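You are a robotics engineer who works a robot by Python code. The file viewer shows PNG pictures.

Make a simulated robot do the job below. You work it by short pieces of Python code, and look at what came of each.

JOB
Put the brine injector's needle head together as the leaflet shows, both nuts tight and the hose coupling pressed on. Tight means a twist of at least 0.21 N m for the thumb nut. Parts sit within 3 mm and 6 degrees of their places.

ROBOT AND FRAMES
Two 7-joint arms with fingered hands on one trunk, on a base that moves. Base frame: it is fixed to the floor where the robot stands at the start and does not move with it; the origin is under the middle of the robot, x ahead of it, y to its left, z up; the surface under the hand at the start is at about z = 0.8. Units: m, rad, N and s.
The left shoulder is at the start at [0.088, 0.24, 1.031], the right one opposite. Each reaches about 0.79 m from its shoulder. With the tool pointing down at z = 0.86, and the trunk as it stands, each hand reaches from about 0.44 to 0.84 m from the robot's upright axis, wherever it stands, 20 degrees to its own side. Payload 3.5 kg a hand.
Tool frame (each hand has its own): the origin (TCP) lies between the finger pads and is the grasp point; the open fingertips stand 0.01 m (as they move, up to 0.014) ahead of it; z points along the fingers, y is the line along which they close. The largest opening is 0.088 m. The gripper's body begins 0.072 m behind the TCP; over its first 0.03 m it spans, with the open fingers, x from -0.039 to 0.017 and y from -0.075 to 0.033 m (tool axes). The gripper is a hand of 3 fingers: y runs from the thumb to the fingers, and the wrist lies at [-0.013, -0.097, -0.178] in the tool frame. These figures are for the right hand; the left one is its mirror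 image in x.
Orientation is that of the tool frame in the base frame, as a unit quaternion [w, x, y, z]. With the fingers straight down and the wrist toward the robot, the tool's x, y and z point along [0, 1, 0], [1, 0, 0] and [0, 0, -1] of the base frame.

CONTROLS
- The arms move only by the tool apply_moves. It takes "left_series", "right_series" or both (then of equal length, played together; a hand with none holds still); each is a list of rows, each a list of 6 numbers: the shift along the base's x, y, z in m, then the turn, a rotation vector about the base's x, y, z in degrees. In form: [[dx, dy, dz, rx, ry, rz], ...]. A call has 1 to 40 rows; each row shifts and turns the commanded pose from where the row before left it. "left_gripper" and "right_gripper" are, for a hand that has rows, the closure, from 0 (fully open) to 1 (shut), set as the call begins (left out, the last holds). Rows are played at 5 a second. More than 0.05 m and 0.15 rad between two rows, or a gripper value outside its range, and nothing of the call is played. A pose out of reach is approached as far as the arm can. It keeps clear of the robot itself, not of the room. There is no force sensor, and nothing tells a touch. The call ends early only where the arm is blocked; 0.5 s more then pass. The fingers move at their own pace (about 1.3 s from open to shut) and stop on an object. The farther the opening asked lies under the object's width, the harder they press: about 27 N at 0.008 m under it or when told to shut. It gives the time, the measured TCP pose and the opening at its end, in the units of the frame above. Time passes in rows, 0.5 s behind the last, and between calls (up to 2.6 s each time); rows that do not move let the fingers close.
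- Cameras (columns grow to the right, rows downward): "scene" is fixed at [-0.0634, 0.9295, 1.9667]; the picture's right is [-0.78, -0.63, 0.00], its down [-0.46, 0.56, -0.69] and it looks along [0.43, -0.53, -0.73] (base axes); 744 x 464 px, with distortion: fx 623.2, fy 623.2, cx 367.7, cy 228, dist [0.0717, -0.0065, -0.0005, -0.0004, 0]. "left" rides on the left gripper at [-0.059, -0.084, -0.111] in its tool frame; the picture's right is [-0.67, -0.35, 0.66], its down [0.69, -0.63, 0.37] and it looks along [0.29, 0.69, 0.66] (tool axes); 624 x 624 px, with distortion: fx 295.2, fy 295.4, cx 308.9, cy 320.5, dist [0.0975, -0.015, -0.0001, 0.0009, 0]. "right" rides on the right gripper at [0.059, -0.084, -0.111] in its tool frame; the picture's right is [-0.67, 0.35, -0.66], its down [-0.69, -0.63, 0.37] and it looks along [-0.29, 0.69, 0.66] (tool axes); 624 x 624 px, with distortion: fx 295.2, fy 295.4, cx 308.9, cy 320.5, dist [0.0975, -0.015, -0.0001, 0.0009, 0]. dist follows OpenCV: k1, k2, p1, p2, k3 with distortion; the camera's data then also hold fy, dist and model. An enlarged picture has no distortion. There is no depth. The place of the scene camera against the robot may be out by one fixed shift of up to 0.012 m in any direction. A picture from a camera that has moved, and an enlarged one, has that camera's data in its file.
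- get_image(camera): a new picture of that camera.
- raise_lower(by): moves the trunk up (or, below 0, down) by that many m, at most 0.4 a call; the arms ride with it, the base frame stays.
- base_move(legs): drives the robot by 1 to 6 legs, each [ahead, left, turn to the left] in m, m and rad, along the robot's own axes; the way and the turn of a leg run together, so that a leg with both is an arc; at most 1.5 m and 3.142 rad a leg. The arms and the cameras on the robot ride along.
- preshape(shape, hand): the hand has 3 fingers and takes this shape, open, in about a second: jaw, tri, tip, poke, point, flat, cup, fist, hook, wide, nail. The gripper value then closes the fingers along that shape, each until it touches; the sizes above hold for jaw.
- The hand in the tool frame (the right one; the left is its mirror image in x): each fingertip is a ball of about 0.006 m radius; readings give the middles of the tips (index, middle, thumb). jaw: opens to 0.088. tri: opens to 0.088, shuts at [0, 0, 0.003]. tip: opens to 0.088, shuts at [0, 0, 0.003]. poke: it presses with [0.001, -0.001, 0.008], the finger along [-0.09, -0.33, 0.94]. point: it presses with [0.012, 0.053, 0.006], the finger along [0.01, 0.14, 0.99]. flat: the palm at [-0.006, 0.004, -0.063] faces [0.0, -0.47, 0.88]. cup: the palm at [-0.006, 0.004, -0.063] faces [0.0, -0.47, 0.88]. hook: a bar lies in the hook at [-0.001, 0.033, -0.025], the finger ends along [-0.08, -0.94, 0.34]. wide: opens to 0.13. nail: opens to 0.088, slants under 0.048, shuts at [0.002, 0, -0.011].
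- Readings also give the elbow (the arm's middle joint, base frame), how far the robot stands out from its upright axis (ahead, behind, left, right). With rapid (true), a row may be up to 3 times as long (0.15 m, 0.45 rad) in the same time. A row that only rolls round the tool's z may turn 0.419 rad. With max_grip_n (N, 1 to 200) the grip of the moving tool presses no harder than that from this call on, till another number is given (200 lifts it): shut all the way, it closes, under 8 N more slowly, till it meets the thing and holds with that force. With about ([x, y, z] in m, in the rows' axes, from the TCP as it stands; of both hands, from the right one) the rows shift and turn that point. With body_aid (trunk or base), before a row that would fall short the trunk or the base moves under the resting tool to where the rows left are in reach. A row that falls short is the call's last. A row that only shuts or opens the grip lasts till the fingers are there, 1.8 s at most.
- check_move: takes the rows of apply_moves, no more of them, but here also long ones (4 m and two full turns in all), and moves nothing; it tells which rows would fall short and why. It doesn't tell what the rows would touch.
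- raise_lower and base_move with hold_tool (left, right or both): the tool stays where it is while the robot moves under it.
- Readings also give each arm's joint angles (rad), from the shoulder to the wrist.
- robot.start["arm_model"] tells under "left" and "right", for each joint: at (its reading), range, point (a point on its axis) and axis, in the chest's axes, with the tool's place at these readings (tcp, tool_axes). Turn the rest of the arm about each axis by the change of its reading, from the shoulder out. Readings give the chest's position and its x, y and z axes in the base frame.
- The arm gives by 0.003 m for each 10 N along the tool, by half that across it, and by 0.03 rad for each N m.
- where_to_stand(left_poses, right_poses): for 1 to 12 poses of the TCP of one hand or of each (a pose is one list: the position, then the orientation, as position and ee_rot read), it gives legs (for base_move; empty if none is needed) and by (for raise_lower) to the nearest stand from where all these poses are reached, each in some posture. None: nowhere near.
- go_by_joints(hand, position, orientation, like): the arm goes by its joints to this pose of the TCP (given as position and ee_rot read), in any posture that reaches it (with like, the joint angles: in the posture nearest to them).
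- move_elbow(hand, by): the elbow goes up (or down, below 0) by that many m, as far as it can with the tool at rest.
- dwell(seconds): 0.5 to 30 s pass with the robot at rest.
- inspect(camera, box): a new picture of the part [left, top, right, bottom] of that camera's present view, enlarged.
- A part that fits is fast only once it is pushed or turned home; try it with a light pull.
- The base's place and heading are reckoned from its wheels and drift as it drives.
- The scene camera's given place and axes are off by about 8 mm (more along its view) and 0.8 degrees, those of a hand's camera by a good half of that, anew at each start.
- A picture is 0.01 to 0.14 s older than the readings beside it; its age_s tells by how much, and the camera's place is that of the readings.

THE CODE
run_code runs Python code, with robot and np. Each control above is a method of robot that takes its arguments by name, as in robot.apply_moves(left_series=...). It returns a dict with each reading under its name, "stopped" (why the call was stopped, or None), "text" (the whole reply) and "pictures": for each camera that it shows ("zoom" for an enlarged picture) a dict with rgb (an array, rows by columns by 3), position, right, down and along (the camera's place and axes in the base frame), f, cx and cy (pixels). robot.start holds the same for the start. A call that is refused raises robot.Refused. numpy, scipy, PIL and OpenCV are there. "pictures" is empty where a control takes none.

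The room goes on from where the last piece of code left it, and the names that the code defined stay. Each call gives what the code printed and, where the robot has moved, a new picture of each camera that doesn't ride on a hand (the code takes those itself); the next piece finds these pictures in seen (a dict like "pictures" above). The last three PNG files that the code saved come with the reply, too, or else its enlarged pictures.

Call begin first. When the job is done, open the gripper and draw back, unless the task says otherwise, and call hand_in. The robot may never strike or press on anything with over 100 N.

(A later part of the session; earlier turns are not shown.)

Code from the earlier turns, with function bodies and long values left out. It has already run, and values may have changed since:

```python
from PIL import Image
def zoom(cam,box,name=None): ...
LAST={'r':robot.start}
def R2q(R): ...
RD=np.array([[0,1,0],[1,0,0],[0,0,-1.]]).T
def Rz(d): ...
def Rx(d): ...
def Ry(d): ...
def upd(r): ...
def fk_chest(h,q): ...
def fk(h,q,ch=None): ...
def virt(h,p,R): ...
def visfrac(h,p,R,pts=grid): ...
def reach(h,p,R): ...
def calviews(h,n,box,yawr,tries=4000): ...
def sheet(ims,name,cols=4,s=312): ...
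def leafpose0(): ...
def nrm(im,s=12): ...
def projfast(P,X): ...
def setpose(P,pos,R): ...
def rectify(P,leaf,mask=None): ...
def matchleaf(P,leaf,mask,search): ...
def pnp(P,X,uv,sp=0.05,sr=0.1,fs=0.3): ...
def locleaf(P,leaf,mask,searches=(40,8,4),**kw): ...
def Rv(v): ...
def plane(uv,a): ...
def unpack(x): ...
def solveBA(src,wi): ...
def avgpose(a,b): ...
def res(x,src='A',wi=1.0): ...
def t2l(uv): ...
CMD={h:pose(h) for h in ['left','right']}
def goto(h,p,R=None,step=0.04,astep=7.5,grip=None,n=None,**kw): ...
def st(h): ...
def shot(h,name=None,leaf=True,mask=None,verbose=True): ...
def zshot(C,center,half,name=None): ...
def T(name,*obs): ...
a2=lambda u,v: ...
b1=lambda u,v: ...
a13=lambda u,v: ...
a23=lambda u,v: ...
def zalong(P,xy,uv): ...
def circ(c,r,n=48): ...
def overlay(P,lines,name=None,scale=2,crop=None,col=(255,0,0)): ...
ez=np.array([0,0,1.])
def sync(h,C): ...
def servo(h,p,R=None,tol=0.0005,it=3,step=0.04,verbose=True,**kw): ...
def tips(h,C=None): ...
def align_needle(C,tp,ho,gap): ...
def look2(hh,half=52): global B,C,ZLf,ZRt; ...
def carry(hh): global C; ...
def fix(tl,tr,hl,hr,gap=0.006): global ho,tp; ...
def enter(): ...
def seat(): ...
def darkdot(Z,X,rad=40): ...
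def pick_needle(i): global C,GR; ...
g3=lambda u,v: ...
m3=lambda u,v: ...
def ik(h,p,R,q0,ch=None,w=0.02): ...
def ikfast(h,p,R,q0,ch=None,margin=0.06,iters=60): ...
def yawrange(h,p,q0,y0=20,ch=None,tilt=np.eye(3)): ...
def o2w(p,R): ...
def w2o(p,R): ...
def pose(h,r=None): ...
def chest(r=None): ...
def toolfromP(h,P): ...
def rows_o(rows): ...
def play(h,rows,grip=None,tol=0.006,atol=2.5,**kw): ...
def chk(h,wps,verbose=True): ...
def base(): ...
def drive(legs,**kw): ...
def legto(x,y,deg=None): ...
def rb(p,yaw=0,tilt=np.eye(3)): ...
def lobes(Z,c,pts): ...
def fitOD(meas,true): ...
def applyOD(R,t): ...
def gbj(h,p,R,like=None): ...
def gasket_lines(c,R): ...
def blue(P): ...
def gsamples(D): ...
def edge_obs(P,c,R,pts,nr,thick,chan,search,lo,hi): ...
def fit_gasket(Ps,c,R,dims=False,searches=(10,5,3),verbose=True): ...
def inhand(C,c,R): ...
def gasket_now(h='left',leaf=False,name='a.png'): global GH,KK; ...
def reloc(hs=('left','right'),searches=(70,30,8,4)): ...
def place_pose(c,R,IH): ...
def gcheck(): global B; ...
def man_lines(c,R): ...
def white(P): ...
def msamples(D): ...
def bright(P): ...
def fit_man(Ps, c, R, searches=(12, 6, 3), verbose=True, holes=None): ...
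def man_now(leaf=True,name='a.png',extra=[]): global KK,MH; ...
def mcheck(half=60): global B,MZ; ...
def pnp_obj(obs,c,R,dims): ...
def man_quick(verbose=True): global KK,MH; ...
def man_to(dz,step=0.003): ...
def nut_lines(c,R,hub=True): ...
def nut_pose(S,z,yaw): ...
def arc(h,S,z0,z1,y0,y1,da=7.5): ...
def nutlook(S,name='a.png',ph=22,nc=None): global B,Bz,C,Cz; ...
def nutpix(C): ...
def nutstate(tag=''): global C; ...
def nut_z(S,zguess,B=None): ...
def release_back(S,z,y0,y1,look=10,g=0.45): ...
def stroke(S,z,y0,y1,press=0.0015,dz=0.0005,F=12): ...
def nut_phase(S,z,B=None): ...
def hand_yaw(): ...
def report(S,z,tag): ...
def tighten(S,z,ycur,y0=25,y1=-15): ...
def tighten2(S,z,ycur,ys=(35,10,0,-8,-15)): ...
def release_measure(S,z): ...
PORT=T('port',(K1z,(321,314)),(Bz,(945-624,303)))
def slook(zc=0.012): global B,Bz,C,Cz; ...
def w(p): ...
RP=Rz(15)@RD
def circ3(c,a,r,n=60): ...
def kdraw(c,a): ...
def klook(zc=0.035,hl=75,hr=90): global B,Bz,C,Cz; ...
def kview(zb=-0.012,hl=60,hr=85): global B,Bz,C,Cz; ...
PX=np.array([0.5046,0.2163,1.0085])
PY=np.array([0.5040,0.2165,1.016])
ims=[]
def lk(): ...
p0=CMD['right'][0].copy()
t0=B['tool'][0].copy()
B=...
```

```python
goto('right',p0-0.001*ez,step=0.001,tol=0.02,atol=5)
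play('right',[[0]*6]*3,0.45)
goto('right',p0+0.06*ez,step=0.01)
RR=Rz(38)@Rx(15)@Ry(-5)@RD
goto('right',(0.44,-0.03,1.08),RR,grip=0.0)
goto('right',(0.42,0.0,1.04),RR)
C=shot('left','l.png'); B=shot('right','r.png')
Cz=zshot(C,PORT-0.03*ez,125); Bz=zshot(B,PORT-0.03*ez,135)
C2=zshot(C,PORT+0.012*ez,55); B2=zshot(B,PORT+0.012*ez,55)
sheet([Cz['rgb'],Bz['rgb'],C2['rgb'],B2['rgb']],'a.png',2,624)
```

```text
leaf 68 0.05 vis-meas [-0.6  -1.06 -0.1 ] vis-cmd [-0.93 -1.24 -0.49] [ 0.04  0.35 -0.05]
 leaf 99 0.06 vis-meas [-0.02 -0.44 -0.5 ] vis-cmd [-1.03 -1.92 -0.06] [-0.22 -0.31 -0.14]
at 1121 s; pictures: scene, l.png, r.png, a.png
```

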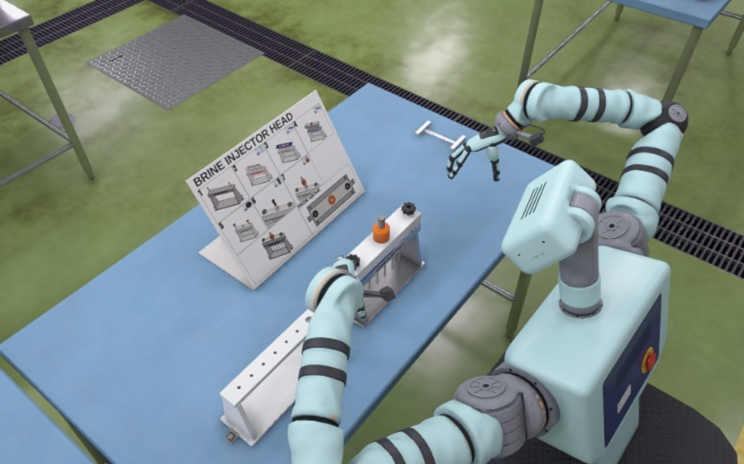

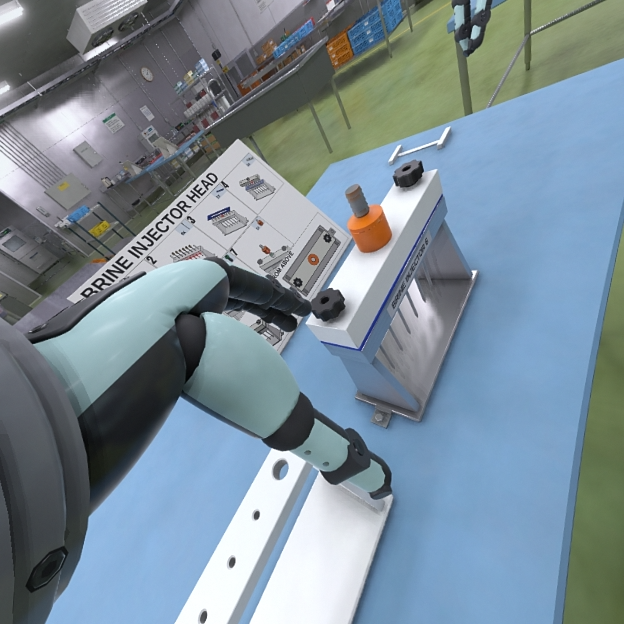

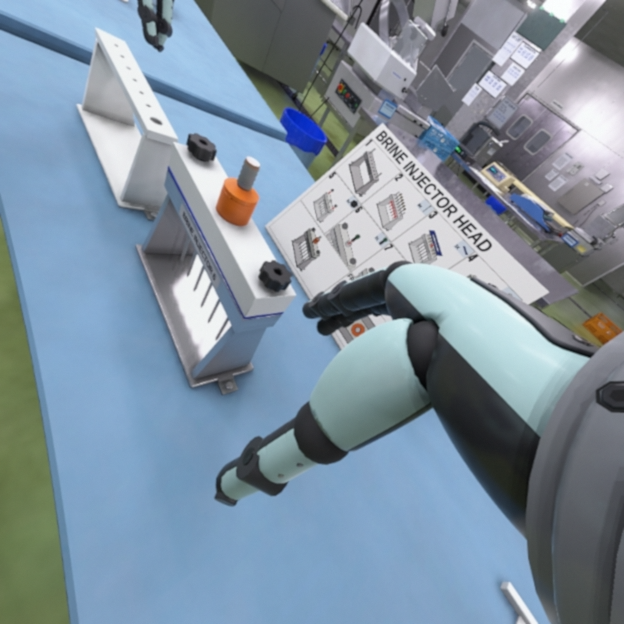

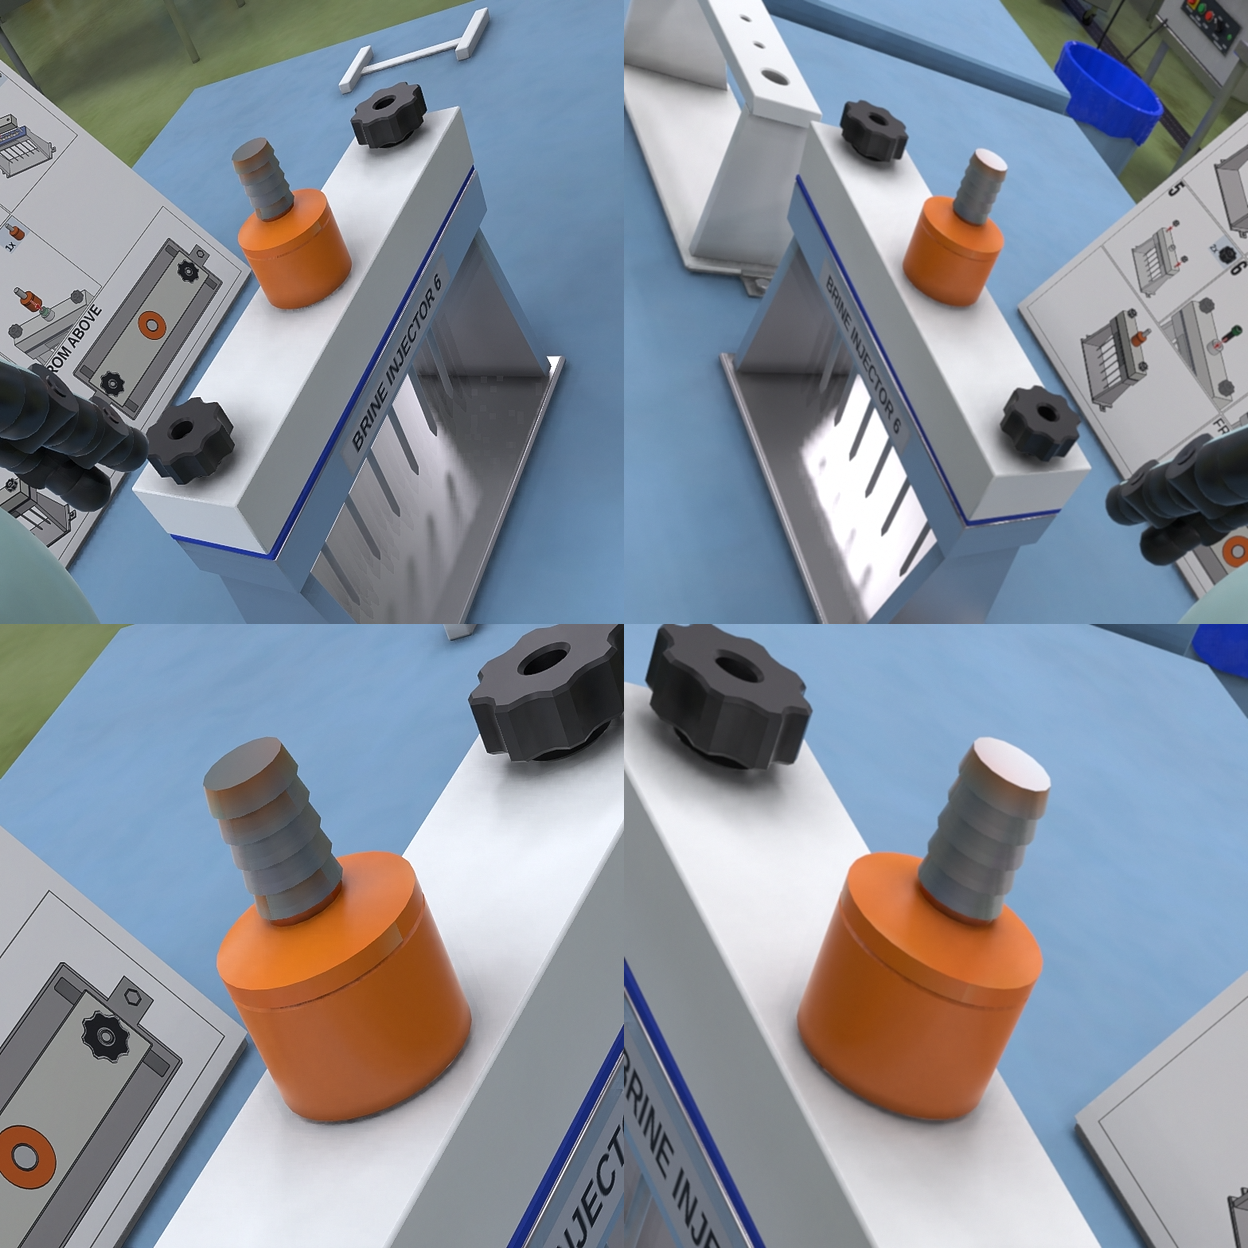

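```python
n1=T('nip',(C2,(242,140)),(B2,(388,142))); print((n1-PORT)*1000)
Zl=zshot(B,(305,248),32)
RF=Rz(35)@Ry(-28)@RD
okr=chk('right',[((0.34,-0.02,1.04),RF),((0.33,-0.0,0.97),RF)])
RLf=Rz(-35)@Ry(-28)@RD
okl=chk('left',[((0.33,0.44,1.05),RLf),((0.32,0.44,0.99),RLf)])
if okr: goto('right',(0.34,-0.02,1.04),RF); goto('right',(0.33,0.0,0.97),RF)
if okl: goto('left',(0.33,0.44,1.05),RLf); goto('left',(0.32,0.44,0.99),RLf)
C=shot('left'); B=shot('right')
Cz=zshot(C,PORT-0.07*ez,115); Bz=zshot(B,PORT-0.07*ez,115)
sheet([Cz['rgb'],Bz['rgb'],Zl['rgb']],'a.png',3,620); st('left'); st('right')
```

```text
nip [0.5038 0.216  1.0292] [0.36 0.36]
[ 0.2988 -0.7045 45.9373]
right hand would fall short: row 2, 3 (row 2: joint 4 at its end (1 is at the shoulder); short by 0.027 m and 0.157 rad; the last pose is in reach with the trunk moved by 0.15 m; with body_aid the robot looks for a place from which the rows are in reach)
right fingertips at the last pose, as now bent (base frame): [[0.387, 0.035, 0.991], [0.396, 0.024, 0.99], [0.315, -0.017, 0.946]]
left hand would fall short: row 2, 3 (row 2: joint 4 at its end (1 is at the shoulder); short by 0.042 m and 0.175 rad; the last pose is in reach with the trunk moved by 0.15 m; with body_aid the robot looks for a place from which the rows are in reach)
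left fingertips at the last pose, as now bent (base frame): [[0.404, 0.412, 1.011], [0.414, 0.422, 1.01], [0.34, 0.473, 0.965]]
 leaf 68 0.04 vis-meas [-0.55 -1.07 -0.17] vis-cmd [-0.83 -1.25 -0.61] [ 0.04  0.35 -0.05]
 leaf 99 0.07 vis-meas [ 0.03 -0.43 -0.53] vis-cmd [-1.02 -1.91 -0.03] [-0.22 -0.31 -0.14]
left p [0.4201 0.3999 1.0343] rv [-17.13  -2.44 -36.63] meas-cmd mm [ 0.1 -0.1 -0.7] [-0.01  0.27 -0.  ] w 0.0806 q [1.403, 1.71, -0.6, 2.232, 2.281, -1.145, 0.768]
right p [ 0.4196 -0.0004  1.0409] rv [15.72  0.07 37.13] meas-cmd mm [-0.4 -0.4  0.9] [-0.29 -0.22  0.  ] w 0.0825 q [1.506, 1.855, -0.763, 2.162, 2.478, -1.164, 0.539]
at 1125 s; pictures: scene, a.png
```

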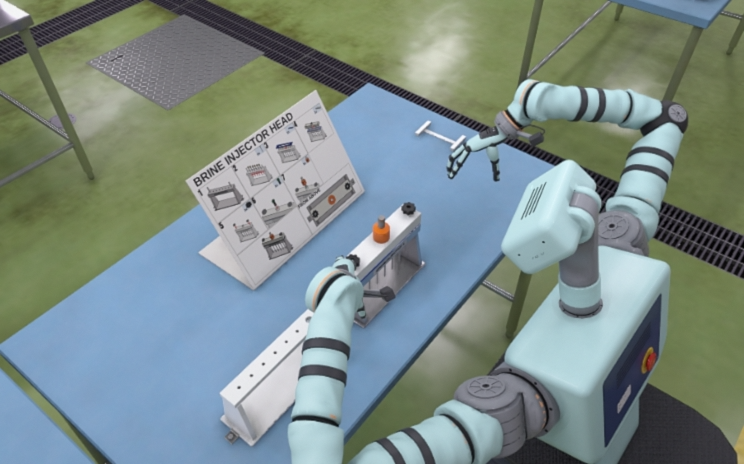

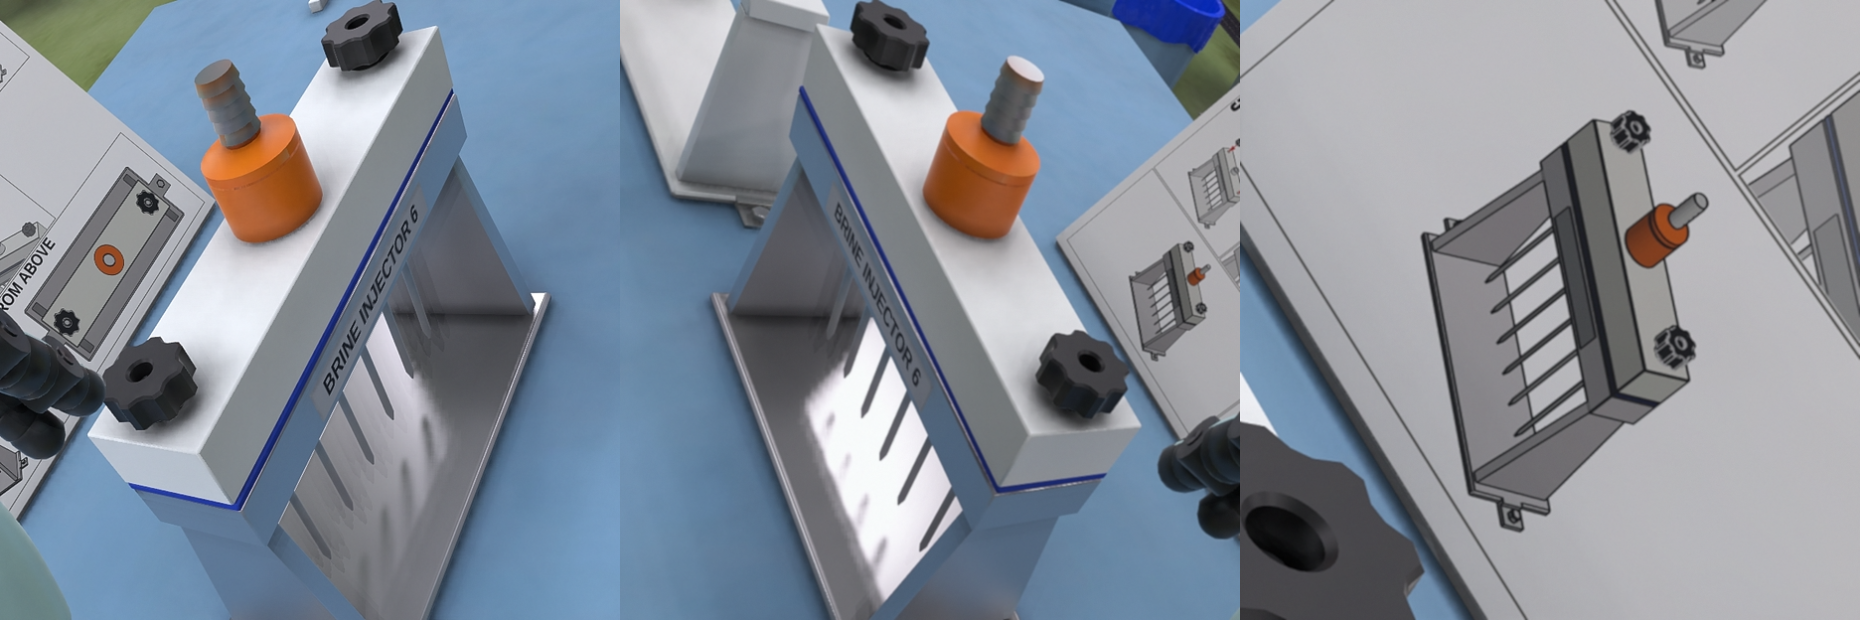

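```python
if chk('left',[((0.43,0.54,1.10),CMD['left'][1])]): goto('left',(0.43,0.54,1.10),grip=0.0)
if chk('right',[((0.43,-0.10,1.10),CMD['right'][1])]): goto('right',(0.43,-0.10,1.10),grip=0.0)
upd(robot.dwell(seconds=3))
S=robot.inspect(camera='scene',box=[290,175,480,335])['pictures']['zoom']['rgb']; Image.fromarray(S).save('a.png'); st('left'); st('right')
```

```text
every row is in reach
left fingertips at the last pose, as now bent (base frame): [[0.523, 0.5, 1.106], [0.533, 0.51, 1.101], [0.453, 0.569, 1.092]]
every row is in reach
right fingertips at the last pose, as now bent (base frame): [[0.482, -0.068, 1.104], [0.491, -0.078, 1.099], [0.403, -0.128, 1.095]]
left p [0.4303 0.5405 1.0998] rv [-17.13  -2.44 -36.63] meas-cmd mm [ 0.3  0.5 -0.2] [-0.01  0.27 -0.  ] w 0.0806 q [1.286, 1.995, -0.565, 1.826, 2.857, -1.391, 0.216]
right p [ 0.4307 -0.1006  1.1012] rv [15.81 -0.01 37.13] meas-cmd mm [ 0.7 -0.6  1.2] [-0.19 -0.27 -0.01] w 0.0825 q [1.508, 1.946, -0.737, 1.812, 2.824, -1.499, 0.307]
at 1133 s; pictures: scene, a.png
```

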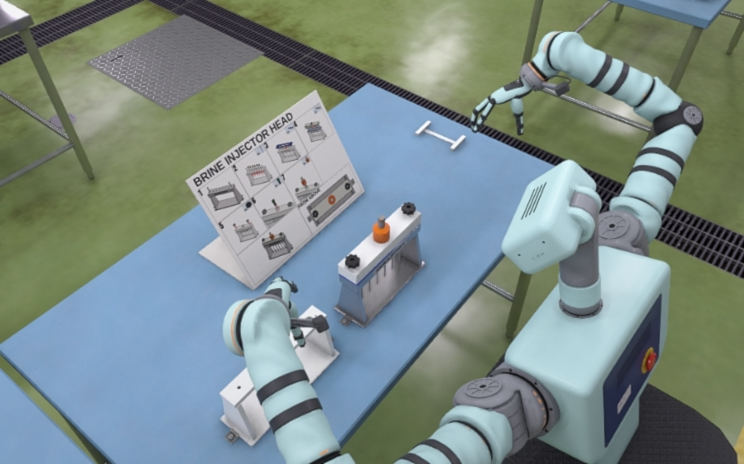

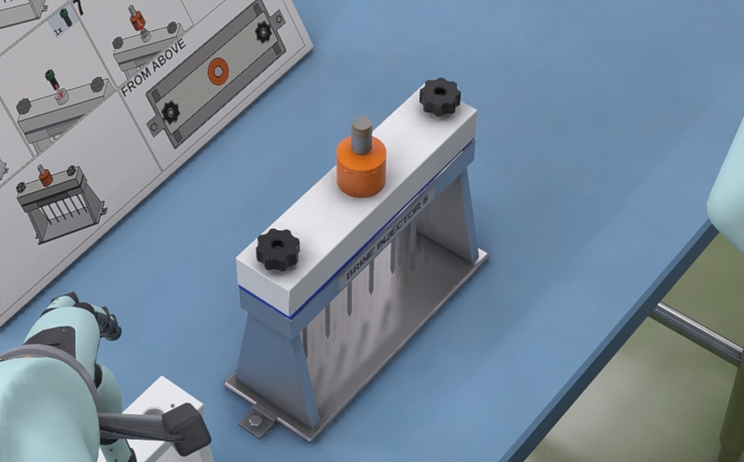

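Request:
hand_in()

```text
Handed in.
```

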